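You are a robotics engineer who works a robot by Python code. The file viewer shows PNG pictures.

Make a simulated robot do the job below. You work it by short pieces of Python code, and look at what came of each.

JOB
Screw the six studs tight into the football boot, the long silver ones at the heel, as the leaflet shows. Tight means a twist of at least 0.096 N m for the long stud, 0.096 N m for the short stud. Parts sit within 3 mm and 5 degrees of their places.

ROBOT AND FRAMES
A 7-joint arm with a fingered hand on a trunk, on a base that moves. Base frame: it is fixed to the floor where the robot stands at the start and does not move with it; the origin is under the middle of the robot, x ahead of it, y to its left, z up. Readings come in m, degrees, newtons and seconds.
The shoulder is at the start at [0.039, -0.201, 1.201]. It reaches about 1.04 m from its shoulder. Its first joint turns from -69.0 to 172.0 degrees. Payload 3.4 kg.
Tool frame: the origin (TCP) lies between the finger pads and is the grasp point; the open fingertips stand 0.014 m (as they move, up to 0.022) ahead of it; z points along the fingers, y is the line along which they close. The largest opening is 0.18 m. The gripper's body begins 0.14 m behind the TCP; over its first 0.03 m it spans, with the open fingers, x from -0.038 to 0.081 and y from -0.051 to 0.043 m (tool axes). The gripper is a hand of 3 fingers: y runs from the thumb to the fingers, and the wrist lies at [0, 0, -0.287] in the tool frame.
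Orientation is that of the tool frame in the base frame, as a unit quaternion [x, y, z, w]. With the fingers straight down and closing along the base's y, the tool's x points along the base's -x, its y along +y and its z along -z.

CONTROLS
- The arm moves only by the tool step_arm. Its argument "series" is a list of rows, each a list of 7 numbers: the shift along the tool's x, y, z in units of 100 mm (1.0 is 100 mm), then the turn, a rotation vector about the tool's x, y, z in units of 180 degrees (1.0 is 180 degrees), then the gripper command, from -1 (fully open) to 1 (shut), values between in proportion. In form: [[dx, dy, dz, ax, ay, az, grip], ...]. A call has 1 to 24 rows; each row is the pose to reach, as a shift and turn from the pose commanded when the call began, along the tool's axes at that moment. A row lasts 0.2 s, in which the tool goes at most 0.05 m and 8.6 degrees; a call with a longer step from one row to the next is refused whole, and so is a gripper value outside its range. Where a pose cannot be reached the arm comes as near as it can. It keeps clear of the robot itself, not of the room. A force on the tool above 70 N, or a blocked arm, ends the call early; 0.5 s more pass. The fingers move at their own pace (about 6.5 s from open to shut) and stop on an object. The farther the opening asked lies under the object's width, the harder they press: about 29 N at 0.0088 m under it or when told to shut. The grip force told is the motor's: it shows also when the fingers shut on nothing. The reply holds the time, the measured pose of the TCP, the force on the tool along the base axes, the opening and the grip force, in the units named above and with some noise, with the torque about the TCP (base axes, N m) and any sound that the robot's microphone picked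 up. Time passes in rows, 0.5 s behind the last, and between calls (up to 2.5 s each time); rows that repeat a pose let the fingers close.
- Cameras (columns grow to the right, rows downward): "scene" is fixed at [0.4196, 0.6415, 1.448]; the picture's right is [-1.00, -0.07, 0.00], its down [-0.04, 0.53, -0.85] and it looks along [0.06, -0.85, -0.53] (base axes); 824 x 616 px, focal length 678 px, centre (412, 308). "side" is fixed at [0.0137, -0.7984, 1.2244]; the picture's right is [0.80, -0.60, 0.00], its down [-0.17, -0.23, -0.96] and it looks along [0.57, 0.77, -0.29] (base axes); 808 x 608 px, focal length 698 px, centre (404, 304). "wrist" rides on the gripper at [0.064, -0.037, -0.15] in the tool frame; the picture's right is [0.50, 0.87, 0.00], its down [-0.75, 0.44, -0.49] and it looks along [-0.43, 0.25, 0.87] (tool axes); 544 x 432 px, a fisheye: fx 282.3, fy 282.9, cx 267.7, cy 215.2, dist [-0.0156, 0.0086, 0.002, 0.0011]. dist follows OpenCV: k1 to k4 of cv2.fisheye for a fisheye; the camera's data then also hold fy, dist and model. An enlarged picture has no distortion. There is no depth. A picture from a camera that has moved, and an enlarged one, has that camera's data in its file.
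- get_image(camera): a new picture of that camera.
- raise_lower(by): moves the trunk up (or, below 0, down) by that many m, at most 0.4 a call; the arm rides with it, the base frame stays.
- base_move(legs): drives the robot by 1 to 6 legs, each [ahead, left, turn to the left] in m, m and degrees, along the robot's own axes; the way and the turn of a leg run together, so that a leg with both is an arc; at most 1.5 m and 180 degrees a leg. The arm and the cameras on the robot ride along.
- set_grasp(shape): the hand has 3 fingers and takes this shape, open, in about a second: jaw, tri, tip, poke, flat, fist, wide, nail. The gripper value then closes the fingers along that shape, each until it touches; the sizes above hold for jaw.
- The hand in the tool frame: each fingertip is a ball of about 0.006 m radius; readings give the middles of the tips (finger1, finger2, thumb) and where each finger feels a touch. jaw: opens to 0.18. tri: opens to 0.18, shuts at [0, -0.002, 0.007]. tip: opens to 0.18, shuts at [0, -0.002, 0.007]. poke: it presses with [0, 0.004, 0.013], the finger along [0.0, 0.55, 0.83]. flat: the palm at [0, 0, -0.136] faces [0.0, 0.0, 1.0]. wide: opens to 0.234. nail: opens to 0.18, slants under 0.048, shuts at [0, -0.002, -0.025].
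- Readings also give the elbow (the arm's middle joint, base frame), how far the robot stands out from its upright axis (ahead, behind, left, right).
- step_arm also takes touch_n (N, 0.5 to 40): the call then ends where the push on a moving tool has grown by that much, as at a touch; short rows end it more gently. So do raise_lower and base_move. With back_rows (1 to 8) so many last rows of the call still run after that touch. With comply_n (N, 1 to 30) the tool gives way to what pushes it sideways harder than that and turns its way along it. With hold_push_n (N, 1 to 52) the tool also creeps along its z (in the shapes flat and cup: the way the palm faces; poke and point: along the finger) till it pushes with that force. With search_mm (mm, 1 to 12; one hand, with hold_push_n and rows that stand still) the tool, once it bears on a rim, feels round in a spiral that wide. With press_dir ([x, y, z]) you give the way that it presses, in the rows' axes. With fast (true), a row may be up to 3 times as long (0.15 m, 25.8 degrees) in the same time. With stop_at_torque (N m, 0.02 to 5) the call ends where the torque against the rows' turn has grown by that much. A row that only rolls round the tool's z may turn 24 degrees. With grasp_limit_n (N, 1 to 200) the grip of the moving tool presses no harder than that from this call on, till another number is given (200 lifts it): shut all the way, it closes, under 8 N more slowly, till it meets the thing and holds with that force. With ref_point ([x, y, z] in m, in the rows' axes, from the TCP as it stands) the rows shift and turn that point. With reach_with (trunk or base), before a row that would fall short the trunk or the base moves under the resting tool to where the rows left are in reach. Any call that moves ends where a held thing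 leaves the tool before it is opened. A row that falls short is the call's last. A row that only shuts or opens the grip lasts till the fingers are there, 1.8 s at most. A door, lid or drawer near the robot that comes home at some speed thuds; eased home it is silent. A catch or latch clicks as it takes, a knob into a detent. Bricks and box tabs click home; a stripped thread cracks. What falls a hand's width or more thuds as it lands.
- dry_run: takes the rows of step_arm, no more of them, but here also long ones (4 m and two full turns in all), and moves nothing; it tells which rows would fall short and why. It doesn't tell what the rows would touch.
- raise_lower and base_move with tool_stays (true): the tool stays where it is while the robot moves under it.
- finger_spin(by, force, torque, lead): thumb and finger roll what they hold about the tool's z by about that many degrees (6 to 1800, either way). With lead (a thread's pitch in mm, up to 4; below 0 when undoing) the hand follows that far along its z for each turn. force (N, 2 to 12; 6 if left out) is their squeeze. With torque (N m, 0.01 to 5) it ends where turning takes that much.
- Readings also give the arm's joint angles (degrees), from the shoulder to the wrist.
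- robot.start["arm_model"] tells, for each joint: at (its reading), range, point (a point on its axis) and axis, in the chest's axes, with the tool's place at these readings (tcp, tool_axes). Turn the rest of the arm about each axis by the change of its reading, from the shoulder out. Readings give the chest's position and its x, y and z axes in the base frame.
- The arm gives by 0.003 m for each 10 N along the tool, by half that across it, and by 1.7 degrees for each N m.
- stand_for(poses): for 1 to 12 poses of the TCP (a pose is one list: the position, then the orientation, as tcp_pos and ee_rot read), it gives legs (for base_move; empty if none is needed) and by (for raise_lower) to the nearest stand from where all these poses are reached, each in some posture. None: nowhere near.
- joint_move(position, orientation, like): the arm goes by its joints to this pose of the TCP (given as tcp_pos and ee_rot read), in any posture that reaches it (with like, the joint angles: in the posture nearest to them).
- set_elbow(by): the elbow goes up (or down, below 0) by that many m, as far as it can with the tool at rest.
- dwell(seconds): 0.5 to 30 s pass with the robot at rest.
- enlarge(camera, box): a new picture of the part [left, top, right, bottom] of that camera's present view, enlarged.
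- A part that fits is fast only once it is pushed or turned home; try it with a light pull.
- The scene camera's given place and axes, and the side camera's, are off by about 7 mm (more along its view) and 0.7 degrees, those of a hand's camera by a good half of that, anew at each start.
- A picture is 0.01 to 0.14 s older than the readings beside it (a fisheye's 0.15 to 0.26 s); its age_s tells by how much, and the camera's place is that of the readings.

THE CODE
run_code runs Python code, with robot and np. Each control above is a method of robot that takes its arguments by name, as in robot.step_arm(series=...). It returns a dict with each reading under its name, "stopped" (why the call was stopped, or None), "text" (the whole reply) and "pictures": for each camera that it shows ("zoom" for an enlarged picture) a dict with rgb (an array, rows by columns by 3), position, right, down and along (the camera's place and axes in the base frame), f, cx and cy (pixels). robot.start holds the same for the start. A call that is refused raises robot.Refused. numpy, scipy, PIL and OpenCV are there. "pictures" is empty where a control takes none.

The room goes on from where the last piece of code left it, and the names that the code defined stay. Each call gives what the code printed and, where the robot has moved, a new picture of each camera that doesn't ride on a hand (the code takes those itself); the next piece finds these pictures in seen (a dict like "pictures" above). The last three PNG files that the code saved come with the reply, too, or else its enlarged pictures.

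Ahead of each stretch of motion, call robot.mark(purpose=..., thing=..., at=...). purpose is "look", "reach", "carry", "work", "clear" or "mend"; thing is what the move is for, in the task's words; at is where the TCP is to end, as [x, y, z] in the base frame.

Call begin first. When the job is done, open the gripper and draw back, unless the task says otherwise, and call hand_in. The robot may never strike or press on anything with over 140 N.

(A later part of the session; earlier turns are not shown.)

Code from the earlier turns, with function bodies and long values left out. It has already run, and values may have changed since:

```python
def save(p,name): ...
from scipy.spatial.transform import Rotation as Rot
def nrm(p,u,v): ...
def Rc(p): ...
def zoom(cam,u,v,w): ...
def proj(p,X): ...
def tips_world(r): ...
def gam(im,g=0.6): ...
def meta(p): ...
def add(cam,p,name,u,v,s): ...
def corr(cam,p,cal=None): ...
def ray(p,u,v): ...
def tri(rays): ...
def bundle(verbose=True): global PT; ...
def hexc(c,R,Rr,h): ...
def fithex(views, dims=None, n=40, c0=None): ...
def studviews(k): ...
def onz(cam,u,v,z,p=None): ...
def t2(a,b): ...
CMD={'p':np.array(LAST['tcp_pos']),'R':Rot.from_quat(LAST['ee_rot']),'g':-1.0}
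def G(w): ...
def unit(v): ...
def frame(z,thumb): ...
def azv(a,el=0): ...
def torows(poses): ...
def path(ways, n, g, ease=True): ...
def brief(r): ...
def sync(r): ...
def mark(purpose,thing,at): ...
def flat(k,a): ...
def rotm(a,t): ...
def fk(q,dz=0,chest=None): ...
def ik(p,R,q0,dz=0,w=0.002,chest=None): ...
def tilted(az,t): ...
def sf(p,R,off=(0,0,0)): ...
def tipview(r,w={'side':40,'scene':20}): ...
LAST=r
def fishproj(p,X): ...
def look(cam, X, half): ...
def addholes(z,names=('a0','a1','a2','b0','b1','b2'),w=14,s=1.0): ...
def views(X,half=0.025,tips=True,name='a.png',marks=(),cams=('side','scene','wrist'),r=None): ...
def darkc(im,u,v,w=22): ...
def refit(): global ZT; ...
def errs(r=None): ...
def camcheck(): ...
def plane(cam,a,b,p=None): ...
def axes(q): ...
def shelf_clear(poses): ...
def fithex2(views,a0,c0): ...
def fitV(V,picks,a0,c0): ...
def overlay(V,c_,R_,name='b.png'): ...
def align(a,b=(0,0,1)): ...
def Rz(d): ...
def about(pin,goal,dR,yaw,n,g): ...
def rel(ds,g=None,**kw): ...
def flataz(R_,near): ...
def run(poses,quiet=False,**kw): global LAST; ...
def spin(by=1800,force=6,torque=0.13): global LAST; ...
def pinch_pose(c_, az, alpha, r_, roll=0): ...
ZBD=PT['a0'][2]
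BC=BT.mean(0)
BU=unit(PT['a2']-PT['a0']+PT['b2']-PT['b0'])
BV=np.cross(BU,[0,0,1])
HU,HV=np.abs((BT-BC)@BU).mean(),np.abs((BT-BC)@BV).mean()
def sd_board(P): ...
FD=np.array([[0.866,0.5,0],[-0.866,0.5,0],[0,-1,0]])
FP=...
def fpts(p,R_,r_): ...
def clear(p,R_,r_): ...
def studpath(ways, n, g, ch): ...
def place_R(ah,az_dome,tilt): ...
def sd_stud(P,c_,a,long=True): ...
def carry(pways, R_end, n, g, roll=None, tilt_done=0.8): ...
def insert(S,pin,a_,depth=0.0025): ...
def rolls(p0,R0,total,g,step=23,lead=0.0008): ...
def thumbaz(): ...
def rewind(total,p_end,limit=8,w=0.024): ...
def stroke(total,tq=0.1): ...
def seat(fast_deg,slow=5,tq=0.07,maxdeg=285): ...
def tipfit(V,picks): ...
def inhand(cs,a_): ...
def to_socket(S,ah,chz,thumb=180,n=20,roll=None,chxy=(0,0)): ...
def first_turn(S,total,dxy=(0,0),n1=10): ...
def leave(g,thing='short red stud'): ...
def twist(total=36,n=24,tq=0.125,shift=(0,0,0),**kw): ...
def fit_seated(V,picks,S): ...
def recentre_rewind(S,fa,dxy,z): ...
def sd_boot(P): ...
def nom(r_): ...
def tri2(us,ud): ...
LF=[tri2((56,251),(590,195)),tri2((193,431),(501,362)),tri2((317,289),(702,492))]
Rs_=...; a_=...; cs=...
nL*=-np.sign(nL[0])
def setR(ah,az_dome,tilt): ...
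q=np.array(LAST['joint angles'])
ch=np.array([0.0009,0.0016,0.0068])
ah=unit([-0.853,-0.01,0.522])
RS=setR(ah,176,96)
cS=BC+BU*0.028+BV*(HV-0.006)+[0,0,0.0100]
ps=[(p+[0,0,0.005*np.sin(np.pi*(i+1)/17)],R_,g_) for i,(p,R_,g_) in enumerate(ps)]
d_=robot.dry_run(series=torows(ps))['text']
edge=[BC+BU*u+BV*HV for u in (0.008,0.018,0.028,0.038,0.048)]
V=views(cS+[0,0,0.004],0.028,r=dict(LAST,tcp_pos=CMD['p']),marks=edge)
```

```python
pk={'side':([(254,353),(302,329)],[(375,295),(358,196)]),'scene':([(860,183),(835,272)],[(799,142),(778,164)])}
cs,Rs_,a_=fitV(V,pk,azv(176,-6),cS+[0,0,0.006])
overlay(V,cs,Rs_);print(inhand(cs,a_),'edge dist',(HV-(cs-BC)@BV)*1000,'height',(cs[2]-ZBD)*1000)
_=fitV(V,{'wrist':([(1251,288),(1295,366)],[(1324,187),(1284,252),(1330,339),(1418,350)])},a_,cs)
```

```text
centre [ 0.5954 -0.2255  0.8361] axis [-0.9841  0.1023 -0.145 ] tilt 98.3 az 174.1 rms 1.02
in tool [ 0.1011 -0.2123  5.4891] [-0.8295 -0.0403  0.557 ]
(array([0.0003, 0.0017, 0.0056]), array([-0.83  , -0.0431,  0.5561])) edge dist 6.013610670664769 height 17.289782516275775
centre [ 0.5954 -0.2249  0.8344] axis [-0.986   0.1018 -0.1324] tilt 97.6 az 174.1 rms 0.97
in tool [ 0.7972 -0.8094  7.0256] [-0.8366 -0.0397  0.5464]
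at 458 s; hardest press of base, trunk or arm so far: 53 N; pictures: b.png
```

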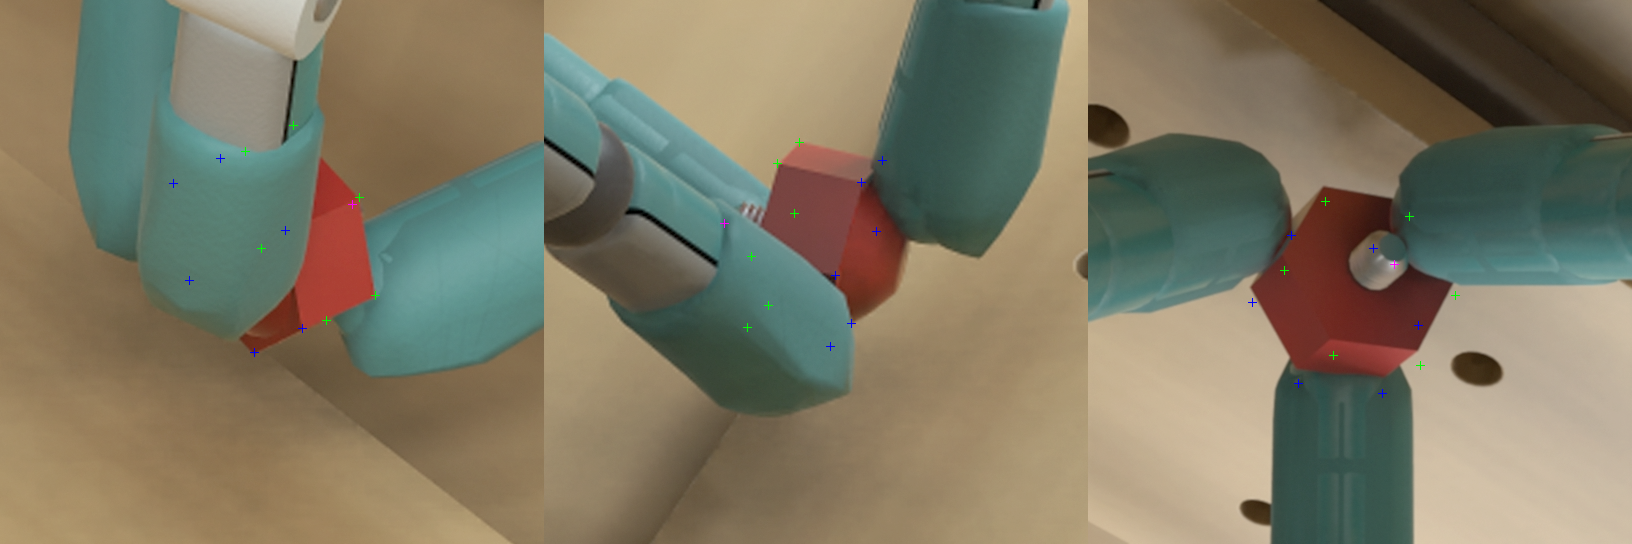

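```python
goal=np.r_[cs[:2],ZBD+0.0101]+BV*0.0004
mark('carry','short red stud',CMD['p']+goal-cs)
ps=about(cs,goal,align(a_,azv(174,-5)),0,4,1.0)
r=run(ps,touch_n=2)
r=rel([[0,0,0]],g=G(0.0275))
V=views(goal+[0,0,0.002],0.03,r=dict(LAST,tcp_pos=CMD['p']),marks=edge)
```

```text
clock: 459.6
tcp_pos: [0.5992, -0.226, 0.8328]
ee_rot: [0.968, -0.031, -0.249, -0.009]
ft_force: [0.7, 0.0, 1.1]
moment: [0.0, -0.03, 0.03]
grip_width: 0.0181
grasp_force: 3.1
shape: tip
fingertips: [[0.013, 0.0059, 0.0062], [-0.0122, 0.0072, 0.0057], [0.0, -0.0132, 0.0063]]
touch: [[0.0085, 0.0077, 0.0123], [-0.0078, 0.0051, 0.0063], [0.0003, -0.0089, 0.0074]]
joint angles: [91.4, 35.1, -109.6, 48.1, -70.0, 100.8, -75.3]
joints allow a turn about the tool's z of: [250.0, -90.0]
hardest press of base, trunk or arm so far: 53 N
stops so far: 2
stopped in row 4: the force on the tool changed by as much as was asked; the commanded pose now lies on the row's line, as far along as the tool got
stopped: stopped in row 4: the force on the tool changed by as much as was asked; the commanded pose now lies on the row's line, as far along as the tool got
err mm [ 0.8381 -1.9242 -1.2294] deg [-0.3258  0.0787 -0.2157]
SYNCED stopped in row 4: the force on the tool changed by as much as was asked; the commanded pose now lies on the row's line, as far along as the tool got
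clock: 461.1
tcp_pos: [0.5988, -0.2262, 0.8326]
ee_rot: [0.968, -0.031, -0.249, -0.009]
ft_force: [-0.3, 0.0, -0.8]
mean force: [0.55, 0.1, 0.64]
moment: [0.02, 0.03, -0.01]
grip_width: 0.0284
grasp_force: 0.0
shape: tip
fingertips: [[0.0174, 0.0102, 0.0067], [-0.0167, 0.0099, 0.0064], [0.0006, -0.0203, 0.007]]
joint angles: [91.4, 35.2, -109.6, 48.1, -70.0, 100.8, -75.3]
joints allow a turn about the tool's z of: [250.0, -90.0]
hardest press of base, trunk or arm so far: 53 N
stops so far: 2
stopped: None
err mm [-0.4 -0.2 -0.2] deg [0. 0. 0.]
at 461 s; hardest press of base, trunk or arm so far: 53 N; pictures: scene, side, a.png
```

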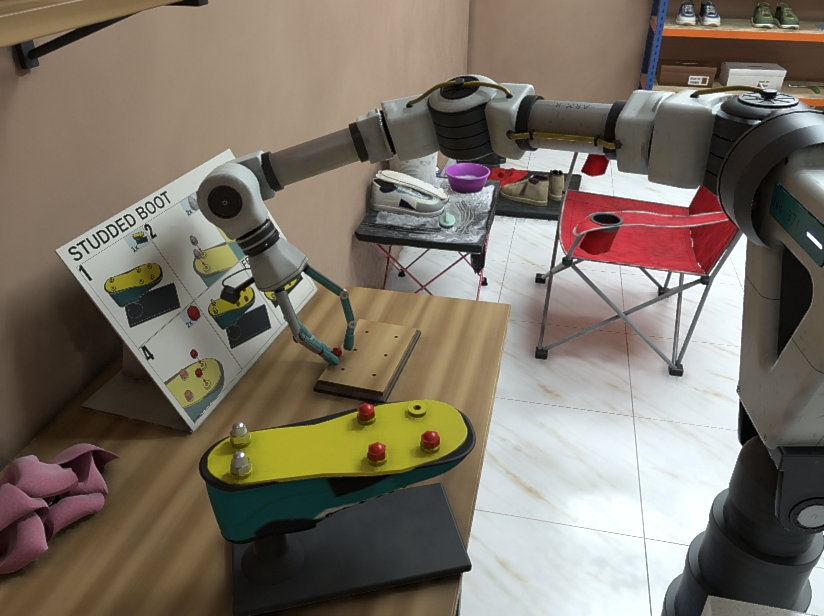

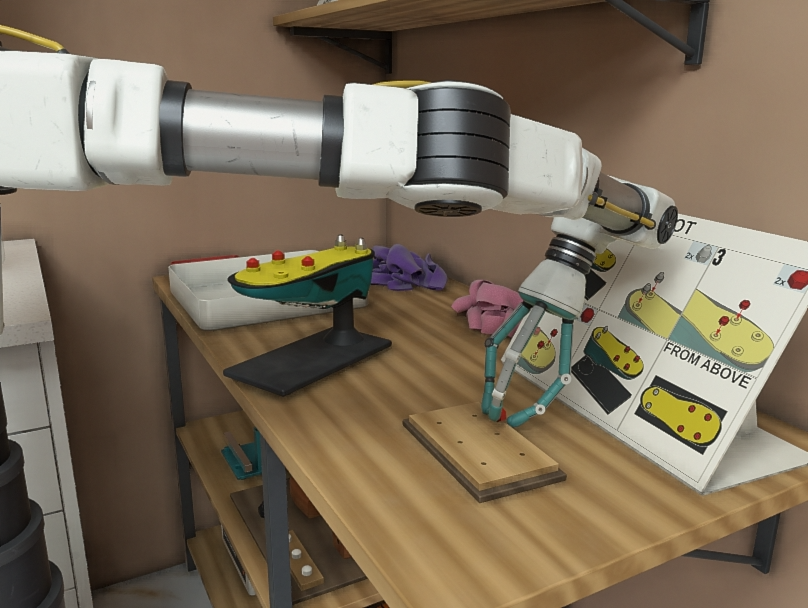

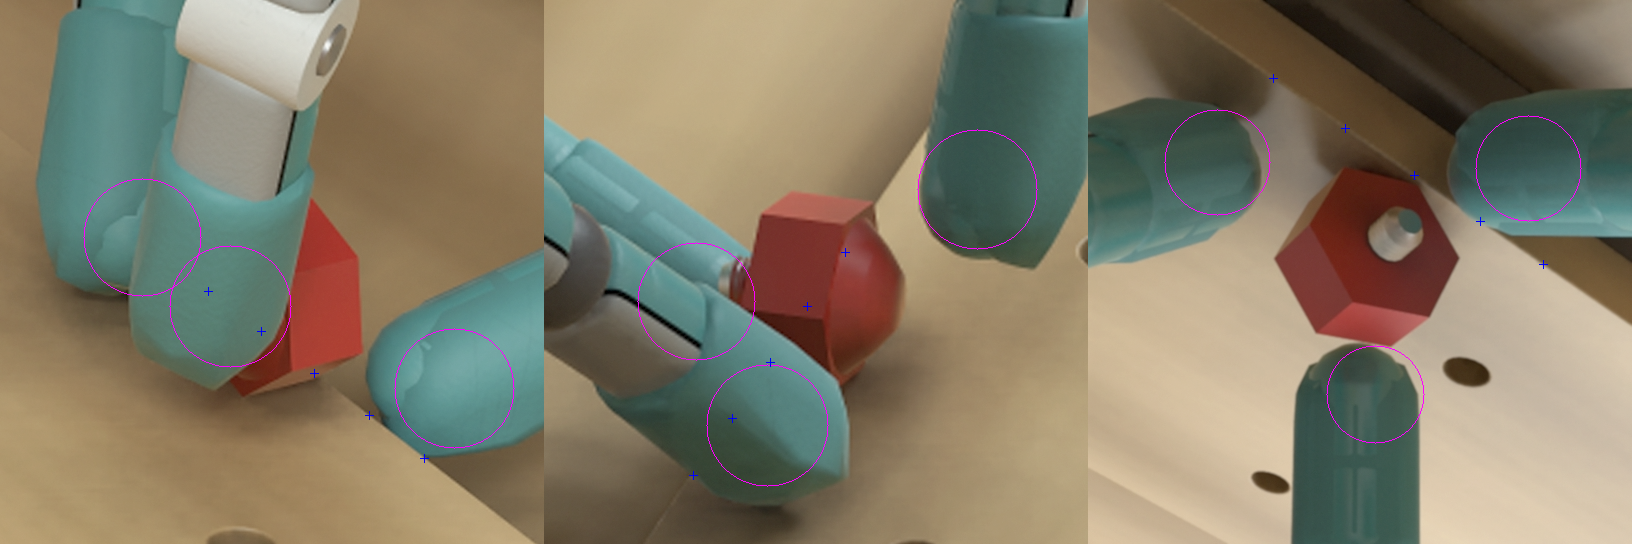

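```python
pk={'side':([(243,396),(291,367)],[(362,349),(358,257),(313,199)]),'scene':([(874,202),(844,224),(825,319)],[(792,192),(762,214)])}
c6,R6,a6=fitV(V,pk,azv(174,0),goal)
d=tipfit(V,{'side':[(432,375),(203,296),(115,232)],'scene':[(985,192),(777,425)]})
print('edge dist',(HV-(c6-BC)@BV)*1000,'height',(c6[2]-ZBD)*1000)
az6=np.degrees(np.arctan2(a6[1],a6[0]))%360
sv=dict(CMD);sv['p']=CMD['p']+d;CMD.update(sv)
g=G(0.0285)
for al in (46,52,57):
    pP,RP=pinch_pose(c6,az6,al,0.021)
    p1=CMD['p']+CMD['R'].apply([0,0,-0.009])+[0,0,0.002]
    ps=carry([p1,p1+[0,0,0.014],pP+[0,0,0.017],pP+[0,0,0.009]],RP,19,g,tilt_done=1.0)
    print(al,robot.dry_run(series=torows(ps))['text'])
    print([round(min((sd_stud(f,c6,a6,False)-FP[:,3]).min()*1000 for f in fpts(p,R_,0.021)),1) for p,R_,_ in ps])
    print([round(clear(p,R_,0.021)[1].min(),1) for p,R_,_ in ps],clear(pP,RP,0.021)[1])
```

```text
centre [ 0.5961 -0.2258  0.8285] axis [-0.9865  0.1604  0.0332] tilt 88.1 az 170.8 rms 3.13
in tool [-0.4281 -0.1942  4.8839] [-0.8872 -0.0965  0.4512]
offset mm [-0.6806  2.0166  1.1947] r 19.92242778623384 rms 3.9608978332275906
edge dist 5.3040024165510875 height 9.716017617196094
roll 96.8691846683431 max step 7.981995938195989 0.0035940553725251068
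46 every row is in reach
fingertips at the last pose, as now bent (base frame): [[0.593, -0.244, 0.838], [0.599, -0.211, 0.838], [0.616, -0.231, 0.859]]
[np.float64(4.9), np.float64(4.8), np.float64(4.5), np.float64(4.1), np.float64(3.8), np.float64(3.7), np.float64(4.1), np.float64(4.8), np.float64(5.2), np.float64(5.1), np.float64(4.6), np.float64(4.0), np.float64(3.8), np.float64(3.5), np.float64(3.2), np.float64(3.2), np.float64(3.7), np.float64(4.3), np.float64(4.4)]
[np.float64(-0.1), np.float64(-0.1), np.float64(0.4), np.float64(2.3), np.float64(5.3), np.float64(7.6), np.float64(11.8), np.float64(15.0), np.float64(16.3), np.float64(17.1), np.float64(16.8), np.float64(15.7), np.float64(14.9), np.float64(14.4), np.float64(13.4), np.float64(12.1), np.float64(11.0), np.float64(10.4), np.float64(9.6)] [ 0.6289  0.6289 30.442 ]
roll 97.09124128813279 max step 8.345057425913408 0.0036196924195870395
52 every row is in reach
fingertips at the last pose, as now bent (base frame): [[0.593, -0.244, 0.838], [0.599, -0.211, 0.838], [0.614, -0.23, 0.862]]
[np.float64(4.9), np.float64(4.8), np.float64(4.4), np.float64(4.0), np.float64(3.6), np.float64(3.5), np.float64(3.8), np.float64(4.4), np.float64(4.6), np.float64(4.3), np.float64(3.5), np.float64(3.1), np.float64(3.2), np.float64(3.0), np.float64(2.9), np.float64(3.1), np.float64(3.6), np.float64(4.3), np.float64(4.4)]
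[np.float64(-0.1), np.float64(-0.1), np.float64(0.5), np.float64(2.6), np.float64(5.5), np.float64(8.0), np.float64(12.6), np.float64(14.6), np.float64(15.8), np.float64(16.4), np.float64(15.9), np.float64(14.8), np.float64(14.2), np.float64(13.9), np.float64(13.1), np.float64(12.1), np.float64(11.1), np.float64(10.6), np.float64(10.0)] [ 0.9529  0.9529 31.3771]
roll 97.29191742612377 max step 8.656252137235079 0.003690675271025512
57 would fall short: row 18, 19 (row 18: joint 5 at its end (1 is at the shoulder); short by 0.002 m and 6.0 degrees; another posture of the arm reaches the last pose; with reach_with the robot looks for a place from which the rows are in reach)
fingertips at the last pose, as now bent (base frame): [[0.593, -0.244, 0.838], [0.598, -0.211, 0.838], [0.612, -0.23, 0.863]]
[np.float64(4.9), np.float64(4.7), np.float64(4.4), np.float64(3.9), np.float64(3.5), np.float64(3.3), np.float64(3.5), np.float64(4.1), np.float64(4.1), np.float64(3.5), np.float64(2.6), np.float64(2.4), np.float64(2.7), np.float64(2.3), np.float64(2.6), np.float64(2.9), np.float64(3.5), np.float64(4.3), np.float64(4.4)]
[np.float64(-0.1), np.float64(-0.0), np.float64(0.6), np.float64(2.9), np.float64(5.6), np.float64(8.4), np.float64(13.3), np.float64(14.3), np.float64(15.5), np.float64(15.9), np.float64(15.1), np.float64(14.0), np.float64(13.5), np.float64(13.4), np.float64(12.8), np.float64(11.7), np.float64(11.0), np.float64(10.8), np.float64(10.3)] [ 1.3022  1.2965 32.1087]
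at 461 s; hardest press of base, trunk or arm so far: 53 N; pictures: scene, side
```

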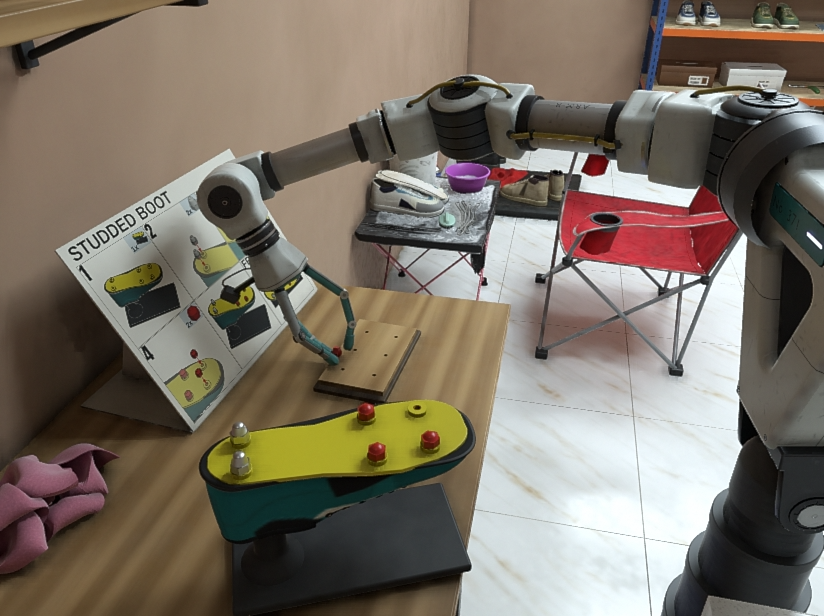

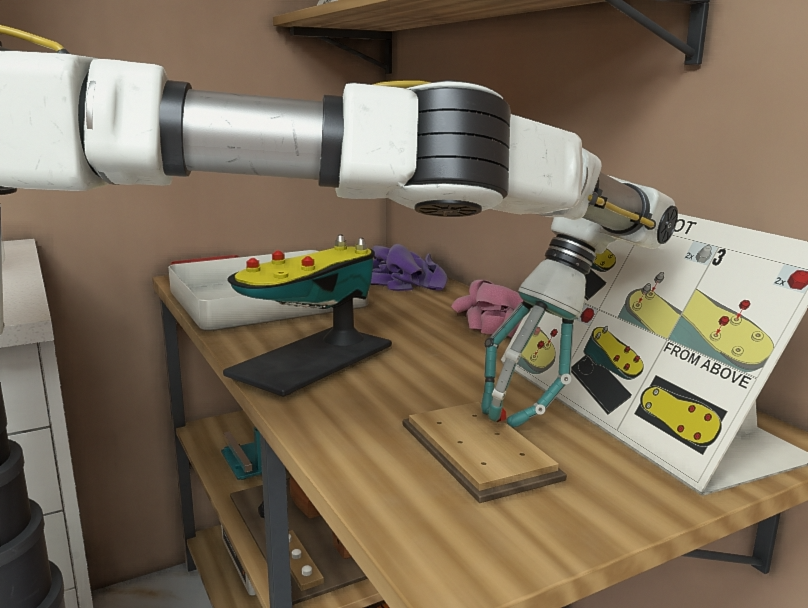

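```python
pP,RP=pinch_pose(c6,az6,50,0.021)
sv=dict(CMD);sv['p']=CMD['p'].copy();R0=CMD['R']
p1=CMD['p']+R0.apply([0,0,-0.011])+[0,0,0.002]
pre=[(CMD['p']+(p1-CMD['p'])*0.4,R0,CMD['g']),(p1,R0,CMD['g'])]
CMD['p']=p1
ps=pre+carry([p1+[0,0,0.016],pP+[0,0,0.023],pP+[0,0,0.010]],RP,19,CMD['g'],tilt_done=1.0)
CMD.update(sv)
print([round(min((sd_stud(f,c6,a6,False)-FP[:,3]).min()*1000 for f in fpts(p,R_,0.021))) for p,R_,_ in ps])
d_=robot.dry_run(series=torows(ps))['text'];print(d_);assert d_.startswith('every')
mark('reach','short red stud',pP)
r=run(ps)
V=views(c6+[0.004,0,0.014],0.036,r=nom(0.0205),marks=[c6])
```

```text
roll 97.01511835342106 max step 8.222720280746648 0.0029465948824035602
[4, 6, 6, 8, 10, 11, 12, 13, 12, 12, 11, 11, 11, 9, 7, 4, 4, 4, 4, 5, 5]
every row is in reach
fingertips at the last pose, as now bent (base frame): [[0.593, -0.244, 0.839], [0.599, -0.211, 0.839], [0.615, -0.231, 0.862]]
clock: 465.9
tcp_pos: [0.5967, -0.2265, 0.8529]
ee_rot: [-0.587, 0.69, -0.322, 0.275]
ft_force: [-0.5, 0.1, 1.1]
moment: [-0.02, 0.01, 0.01]
grip_width: 0.0291
grasp_force: 0.1
shape: tip
fingertips: [[0.0174, 0.0102, 0.0067], [-0.0167, 0.0099, 0.0064], [0.0006, -0.0203, 0.007]]
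joint angles: [90.2, 69.6, -106.3, 130.1, -156.2, 67.0, 89.3]
joints allow a turn about the tool's z of: [90.0, -280.0]
hardest press of base, trunk or arm so far: 53 N
stops so far: 2
stopped: None
err mm [-0.7193 -0.4615  1.4049] deg [ 0.0664 -0.1177  0.0503]
at 466 s; hardest press of base, trunk or arm so far: 53 N; pictures: scene, side, a.png
```

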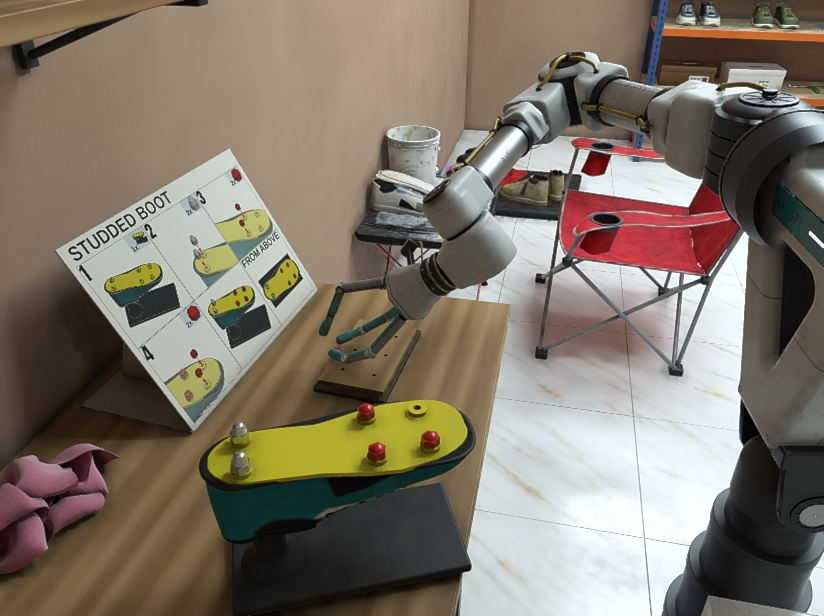

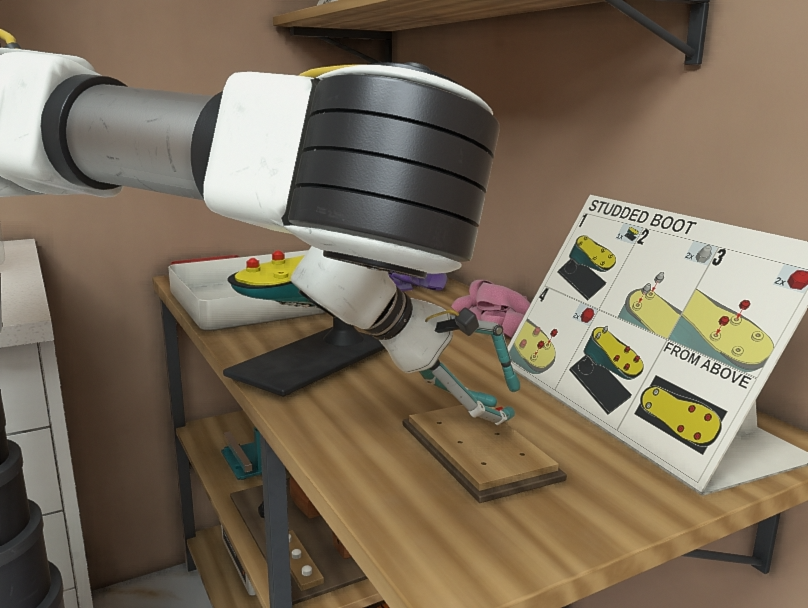

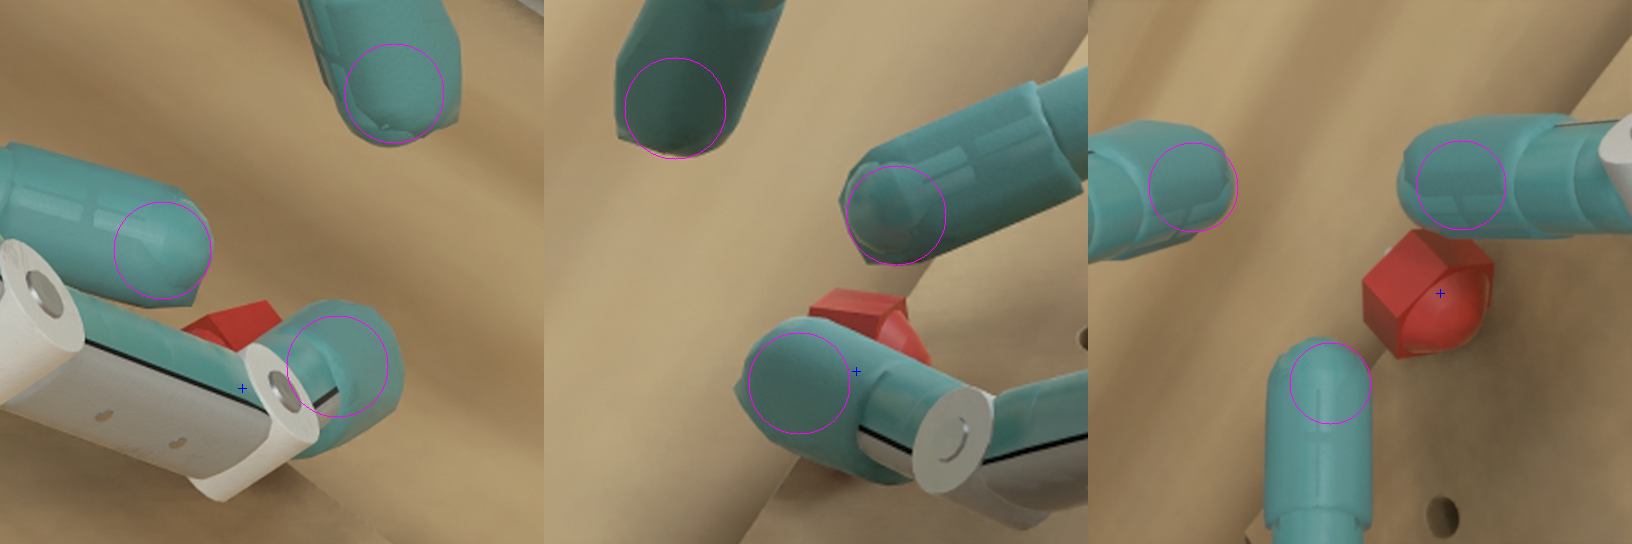

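```python
c6b,R6,a6b=fitV(V,{'side':([(216,314)],[(266,300)]),'scene':([(906,297),(880,315)],[(836,289),(810,307)])},a6,c6)
c6w,R6w,a6w=fitV(V,{'side':([(216,314)],[(266,300)]),'scene':([(906,297),(880,315)],[(836,289),(810,307)]),'wrist':([(1396,324),(1396,358),(1444,269),(1494,264)],[(1363,283),(1363,314),(1412,230)])},a6,c6)
d=tipfit(V,{'side':[(157,247),(393,90),(340,362)],'scene':[(678,101),(898,210),(799,379)]})
print(inhand(c6b,a6b))
```

```text
centre [ 0.5962 -0.2257  0.8285] axis [-0.9907  0.1336  0.024 ] tilt 88.6 az 172.3 rms 1.86
in tool [-0.7028 19.1255 15.1483] [ 0.0262  0.6225 -0.7822]
centre [ 0.5972 -0.2252  0.8291] axis [-0.9796  0.1963 -0.0426] tilt 92.4 az 168.7 rms 4.49
in tool [-1.2914 18.0962 15.533 ] [-0.0373  0.6731 -0.7386]
offset mm [-0.2688 -0.0829  0.6911] r 20.62052968426567 rms 1.8876255471289345
(array([-0.0002,  0.0184,  0.0138]), array([ 0.0271,  0.624 , -0.781 ]))
at 466 s; hardest press of base, trunk or arm so far: 53 N; pictures: none, as the robot has not moved
```

```python
CMD['p']=CMD['p']+d
c6=(c6+c6b)/2
pP,RP=pinch_pose(c6+azv(az6)*0.0004,az6,50,0.0206)
mark('reach','short red stud',pP)
g=CMD['g']
r=run([(pP+[0,0,z_],RP,g) for z_ in (0.0065,0.0025,0)],touch_n=3)
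if not r['stopped']:
    yv=CMD['R'].apply([0,1,0]);r=rel([yv*.0007,yv*.0014,yv*.0014],g=G(0.014),grasp_limit_n=4.5)
V=views(c6+[0.002,0,0.006],0.03,r=dict(LAST,tcp_pos=CMD['p']),marks=[c6])
```

```text
clock: 467.0
tcp_pos: [0.5973, -0.2275, 0.8392]
ee_rot: [-0.587, 0.691, -0.321, 0.276]
ft_force: [-0.4, 0.6, 0.8]
moment: [-0.01, 0.01, 0.01]
grip_width: 0.0291
grasp_force: 0.1
shape: tip
fingertips: [[0.0174, 0.0102, 0.0067], [-0.0167, 0.0099, 0.0064], [0.0006, -0.0203, 0.007]]
joint angles: [88.7, 68.9, -106.5, 129.3, -157.9, 66.6, 90.4]
joints allow a turn about the tool's z of: [90.0, -280.0]
hardest press of base, trunk or arm so far: 53 N
stops so far: 2
stopped: None
err mm [ 0.3549 -1.6233 -2.133 ] deg [ 0.2495 -0.0981  0.0512]
clock: 468.8
tcp_pos: [0.5969, -0.2267, 0.8398]
ee_rot: [-0.587, 0.69, -0.321, 0.275]
ft_force: [-0.4, -0.5, -0.6]
moment: [0.04, -0.01, 0.0]
grip_width: 0.0176
grasp_force: 4.5
shape: tip
fingertips: [[0.0143, 0.0052, 0.0069], [-0.0136, 0.0057, 0.0071], [-0.0001, -0.0088, 0.0051]]
touch: [[0.0094, 0.0043, 0.0069], [-0.0097, 0.0054, 0.0066], -]
joint angles: [88.5, 69.0, -106.5, 129.5, -158.1, 66.7, 90.5]
joints allow a turn about the tool's z of: [90.0, -290.0]
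hardest press of base, trunk or arm so far: 53 N
stops so far: 2
stopped: None
err mm [ 0.8432 -0.9677 -0.4606] deg [ 0.1455 -0.0505  0.0817]
at 469 s; hardest press of base, trunk or arm so far: 53 N; pictures: scene, side, a.png
```

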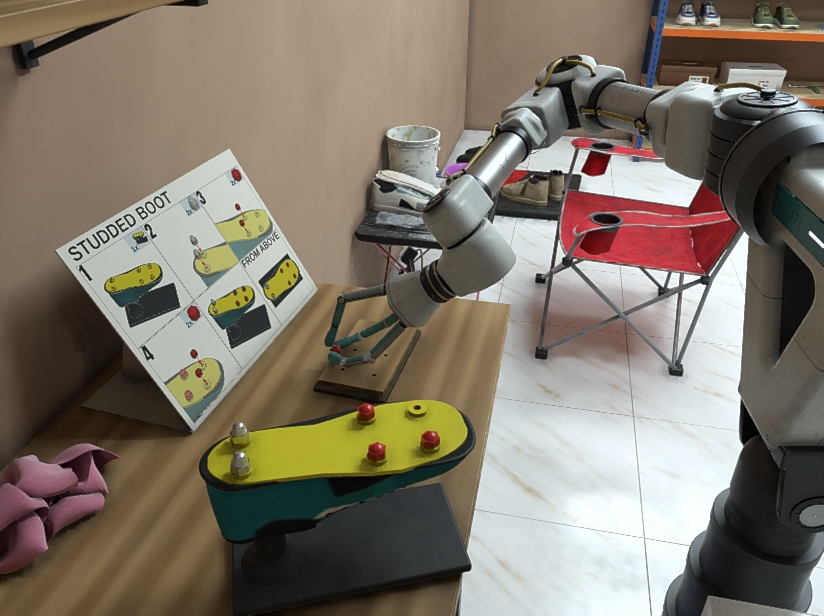

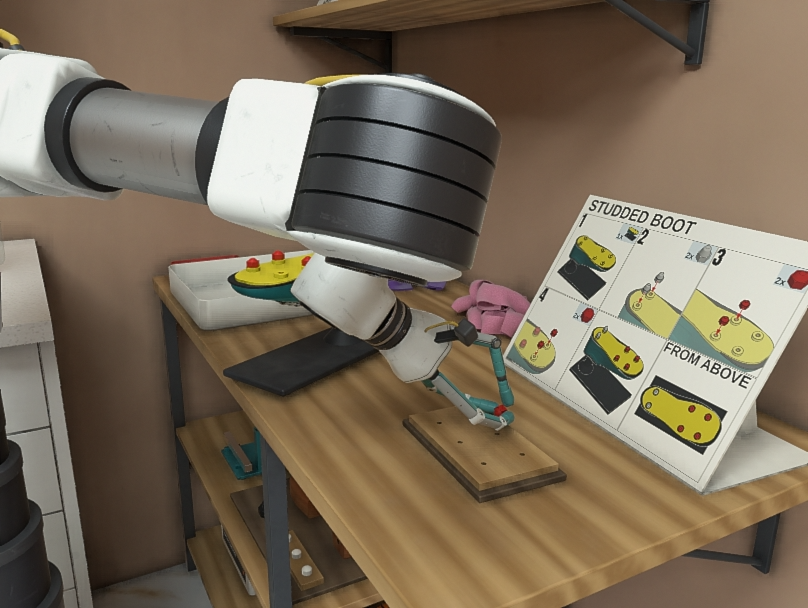

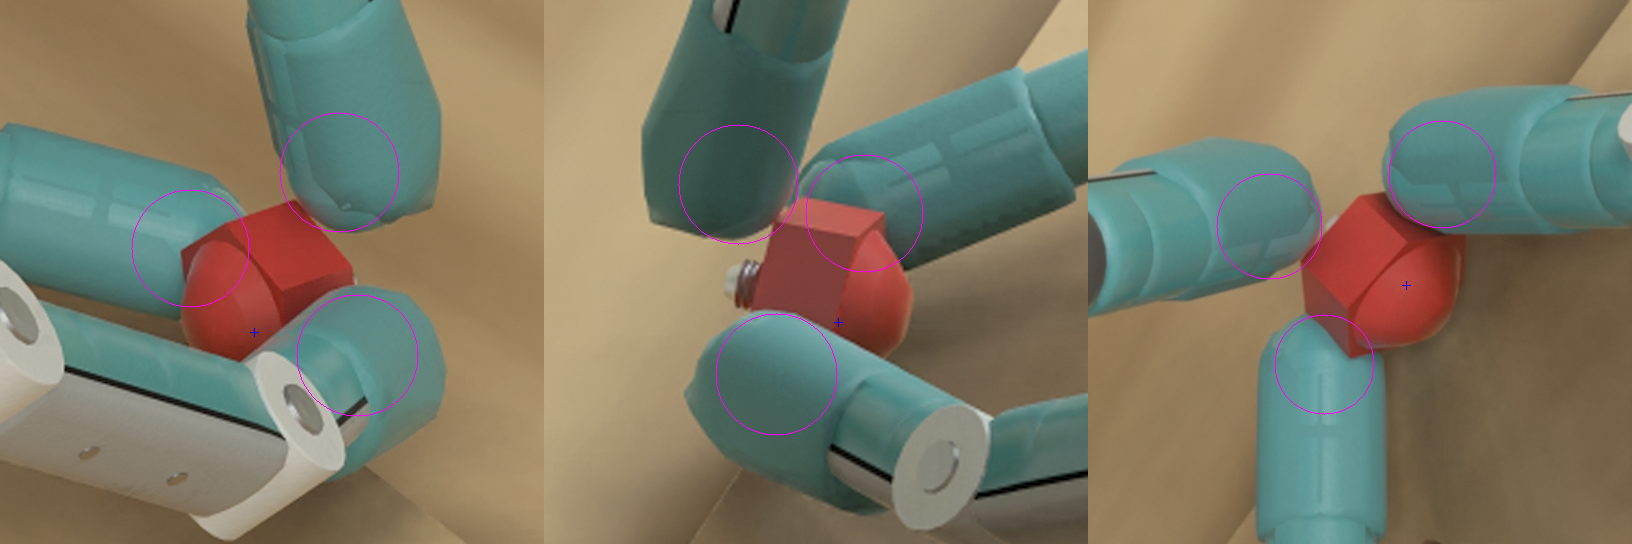

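```python
cs,Rs_,a_=fitV(V,{'side':([(181,250),(242,222),(288,290)],[(353,270)]),'scene':([(885,213),(855,239)],[(772,222)])},a6,c6+[0,0,0.003])
_=fitV(V,{'wrist':([(1348,308),(1352,357),(1405,239)],[(1359,196),(1301,259),(1305,309)])},a_,cs)
ch,ah=inhand(cs,a_);print(ch,ah,np.degrees(np.arctan2(ah[1],-ah[2])))
def fpts2(p,R_,tips):
    out=[]
    for d,T in zip(FD,tips):
        t=np.cross([0,0,1],d);out.append(p+R_.apply(T+np.outer(FP[:,0],d)+np.outer(FP[:,1],t)+np.outer(FP[:,2],[0,0,1])))
    return np.array(out)
tips=np.array([[0.014,0.0055,0.007],[-0.014,0.0055,0.007],[0,-0.0095,0.0062]])
for tl in (34,37,40):
  for ed in (0.011,0.013,0.02):
    R_=setR(ah,171,tl);h=max(9.8*np.sin(np.radians(tl))+4.25*np.cos(np.radians(tl)),9.25*np.cos(np.radians(tl))+2.5*np.sin(np.radians(tl)))/1000
    cS=BC+BU*0.028+BV*(HV-ed)+[0,0,h];p=cS-R_.apply(ch)
    print(tl,ed,round(h*1000,1),np.round([(sd_board(f)-FP[:,3]).min()*1000 for f in fpts2(p,R_,tips)],1),np.round(clear(p-R_.apply([0,0.003,0]),R_,0.0205)[1],1))
```

```text
centre [ 0.5979 -0.2263  0.8307] axis [-0.9904  0.1378 -0.0104] tilt 90.6 az 172.1 rms 3.68
in tool [-0.4769  6.4031  6.5404] [ 0.0215  0.6502 -0.7595]
centre [ 0.599  -0.2261  0.8298] axis [-0.9868  0.1337 -0.0913] tilt 95.2 az 172.3 rms 1.08
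in tool [-0.925   6.379   7.8913] [ 0.0252  0.7095 -0.7043]
[0.0003 0.0061 0.0076] [ 0.0229  0.6505 -0.7591] 40.59505884573584
34 0.011 9.1 [1.3 1.1 3.6] [ 1.2  1.  13.2]
34 0.013 9.1 [1.3 1.1 2.9] [ 1.2  1.  11.3]
34 0.02 9.1 [1.3 1.1 0.1] [1.2 1.  5. ]
37 0.011 9.3 [1.6 1.5 4.6] [ 1.4  1.3 13.9]
37 0.013 9.3 [1.6 1.5 3.9] [ 1.4  1.3 12.1]
37 0.02 9.3 [1.6 1.5 1.3] [1.4 1.3 6.1]
40 0.011 9.6 [1.9 1.9 5.5] [ 1.6  1.6 14.7]
40 0.013 9.6 [1.9 1.9 4.9] [ 1.6  1.6 12.9]
40 0.02 9.6 [1.9 1.9 2.5] [1.6 1.6 7.3]
at 469 s; hardest press of base, trunk or arm so far: 53 N; pictures: none, as the robot has not moved
```

```python
ah=unit([0.023,np.sin(np.radians(43)),-np.cos(np.radians(43))])
RS=setR(ah,176,36);cS=BC+BU*0.028+BV*(HV-0.0145)+[0,0,0.0092]
ps=studpath([(cs+[-0.002,0,0.005],Rot.from_rotvec((RS*CMD['R'].inv()).as_rotvec()*0.16)*CMD['R']),(cS+[0,0,0.005],RS)],10,CMD['g'],ch)
d_=robot.dry_run(series=torows(ps))['text'];print(d_);assert d_.startswith('every')
mark('carry','short red stud',cS-RS.apply(ch))
r=run(ps)
V=views(cS+[0.002,0,0.005],0.028,r=dict(LAST,tcp_pos=CMD['p']),marks=[cS+[0,0,0.005]],tips=False)
```

```text
every row is in reach
fingertips at the last pose, as now bent (base frame): [[0.587, -0.239, 0.832], [0.589, -0.211, 0.832], [0.602, -0.226, 0.833]]
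clock: 471.4
tcp_pos: [0.5923, -0.2269, 0.8389]
ee_rot: [-0.671, 0.739, 0.042, -0.04]
ft_force: [0.2, -0.1, -0.7]
moment: [0.01, -0.02, -0.03]
grip_width: 0.0176
grasp_force: 4.8
shape: tip
fingertips: [[0.0143, 0.0052, 0.0069], [-0.0136, 0.0057, 0.0071], [-0.0001, -0.0088, 0.0051]]
touch: [[0.0094, 0.005, 0.0071], [-0.0097, 0.0053, 0.007], -]
joint angles: [97.1, 51.4, -107.0, 80.5, -82.1, 81.8, 33.1]
joints allow a turn about the tool's z of: [140.0, -200.0]
hardest press of base, trunk or arm so far: 53 N
stops so far: 2
stopped: None
err mm [-1.8734 -2.9904 -0.9029] deg [ 0.0414 -0.3692  0.4054]
at 471 s; hardest press of base, trunk or arm so far: 53 N; pictures: scene, side, a.png
```

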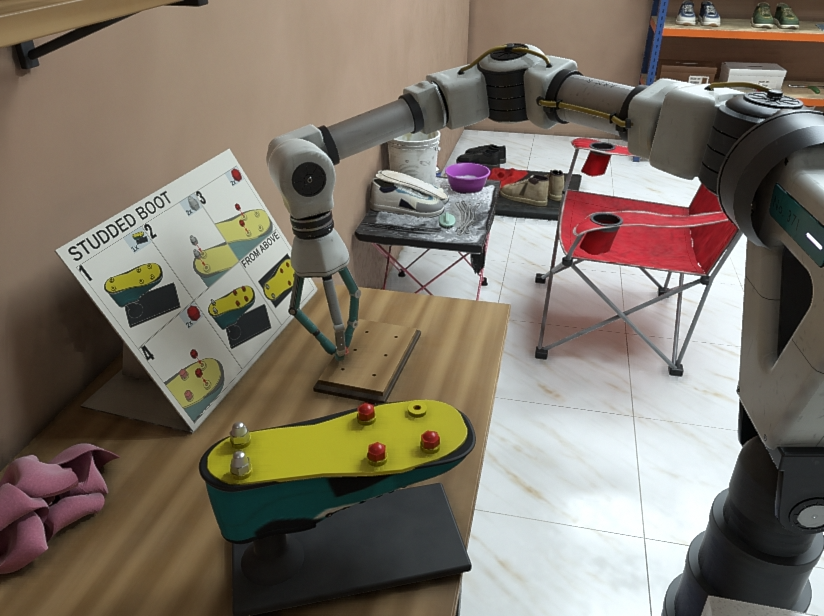

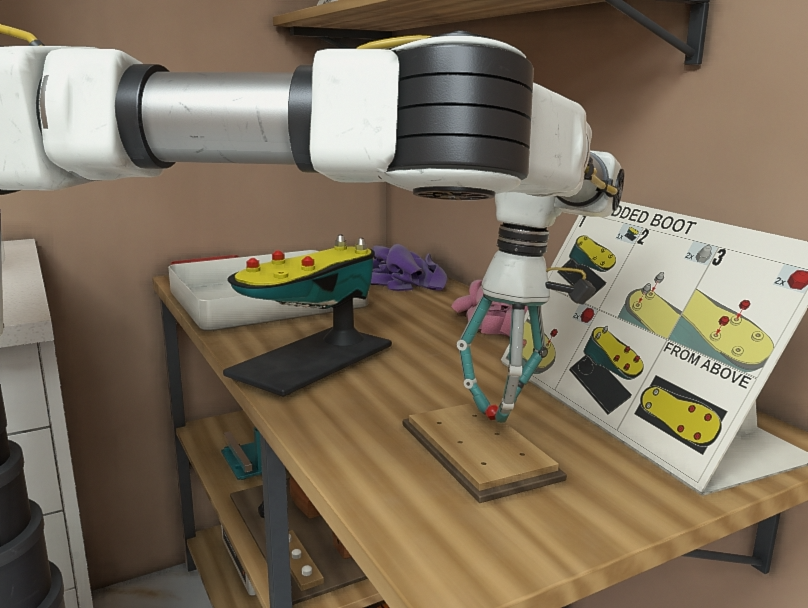

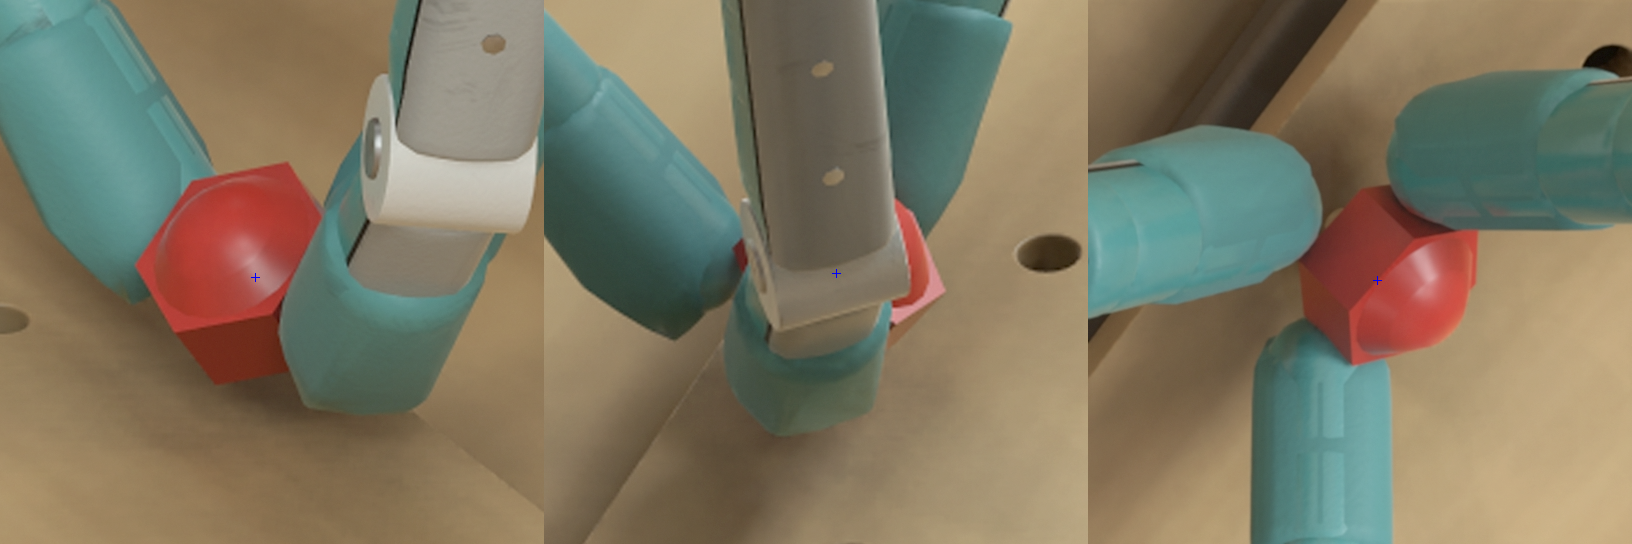

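```python
cs,Rs_,a_=fitV(V,{'side':([(135,264),(191,180),(288,162),(175,332)],[(216,384)]),'scene':([(945,290)],[(734,253)])},azv(176,54),cS+[0,0,0.005])
overlay(V,cs,Rs_)
print(inhand(cs,a_),'edge dist',(HV-(cs-BC)@BV)*1000,'height',(cs[2]-ZBD)*1000)
```

```text
centre [ 0.5868 -0.2233  0.8334] axis [-0.6033  0.0132  0.7974] tilt 37.1 az 178.7 rms 0.94
in tool [-3.0359  5.1206  6.123 ] [ 0.047   0.6901 -0.7222]
(array([0.0002, 0.0065, 0.0073]), array([ 0.0524,  0.6943, -0.7178])) edge dist 14.888304663273448 height 14.589271849304364
at 471 s; hardest press of base, trunk or arm so far: 53 N; pictures: b.png
```

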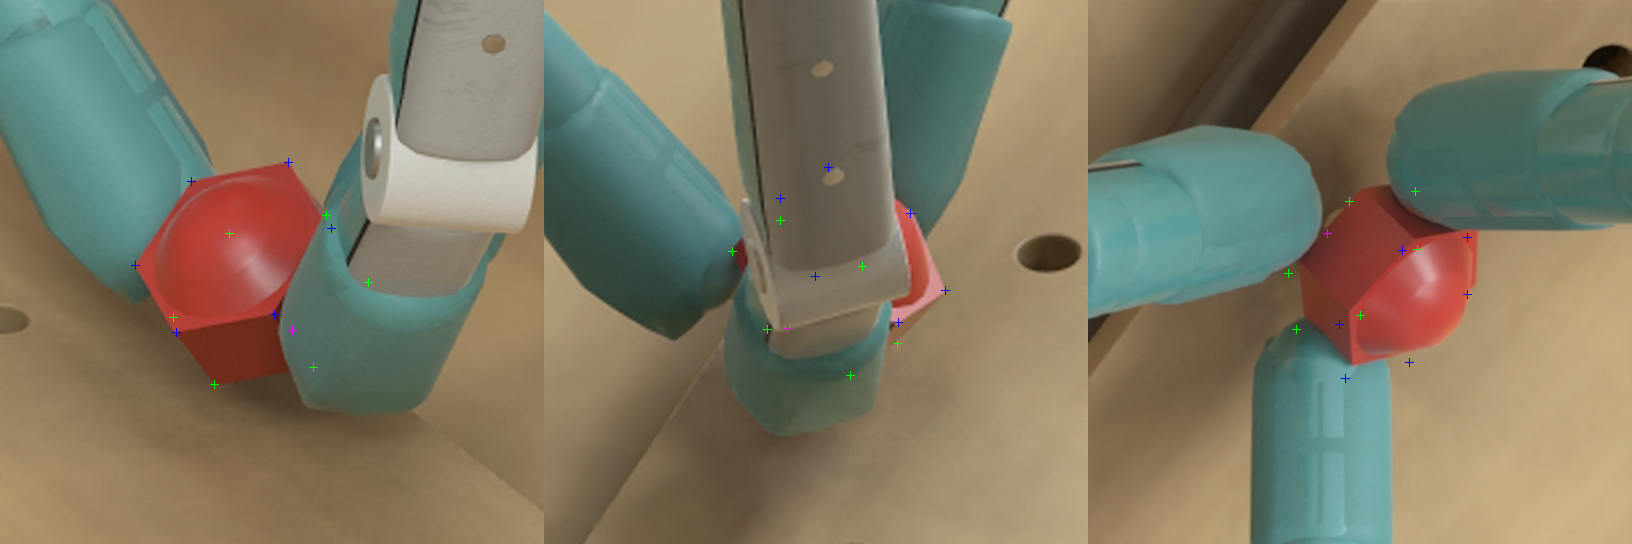

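```python
mark('carry','short red stud',CMD['p']-[0,0,0.0052])
p0,R0,g0=CMD['p'].copy(),CMD['R'],CMD['g'];yh=R0.apply([0,1,0]);yh[2]=0;g=G(0.028)
p1=p0-[0,0,0.0052]
r=run([(p0-[0,0,0.0025],R0,g0),(p0-[0,0,0.0044],R0,g0),(p1,R0,g0),(p1,R0,g0),(p1-yh*0.001,R0,g),(p1-yh*0.0025,R0,g)])
c7=cs-[0,0,0.0054]
V=views(c7+[0.002,0,0.002],0.03,r=nom(0.0208),marks=[c7])
```

```text
clock: 472.9
tcp_pos: [0.5971, -0.2254, 0.8331]
ee_rot: [-0.671, 0.739, 0.041, -0.041]
ft_force: [-0.1, -0.5, 0.3]
moment: [0.01, -0.01, -0.03]
grip_width: 0.029
grasp_force: 0.0
shape: tip
fingertips: [[0.0182, 0.0103, 0.007], [-0.0176, 0.0102, 0.0077], [-0.0009, -0.0197, 0.0069]]
joint angles: [96.4, 50.9, -107.0, 79.7, -82.3, 81.4, 32.9]
joints allow a turn about the tool's z of: [140.0, -200.0]
hardest press of base, trunk or arm so far: 53 N
stops so far: 2
stopped: None
err mm [ 0.4587 -1.2334 -1.5029] deg [-0.1202 -0.3608  0.4153]
at 473 s; hardest press of base, trunk or arm so far: 53 N; pictures: scene, side, a.png
```

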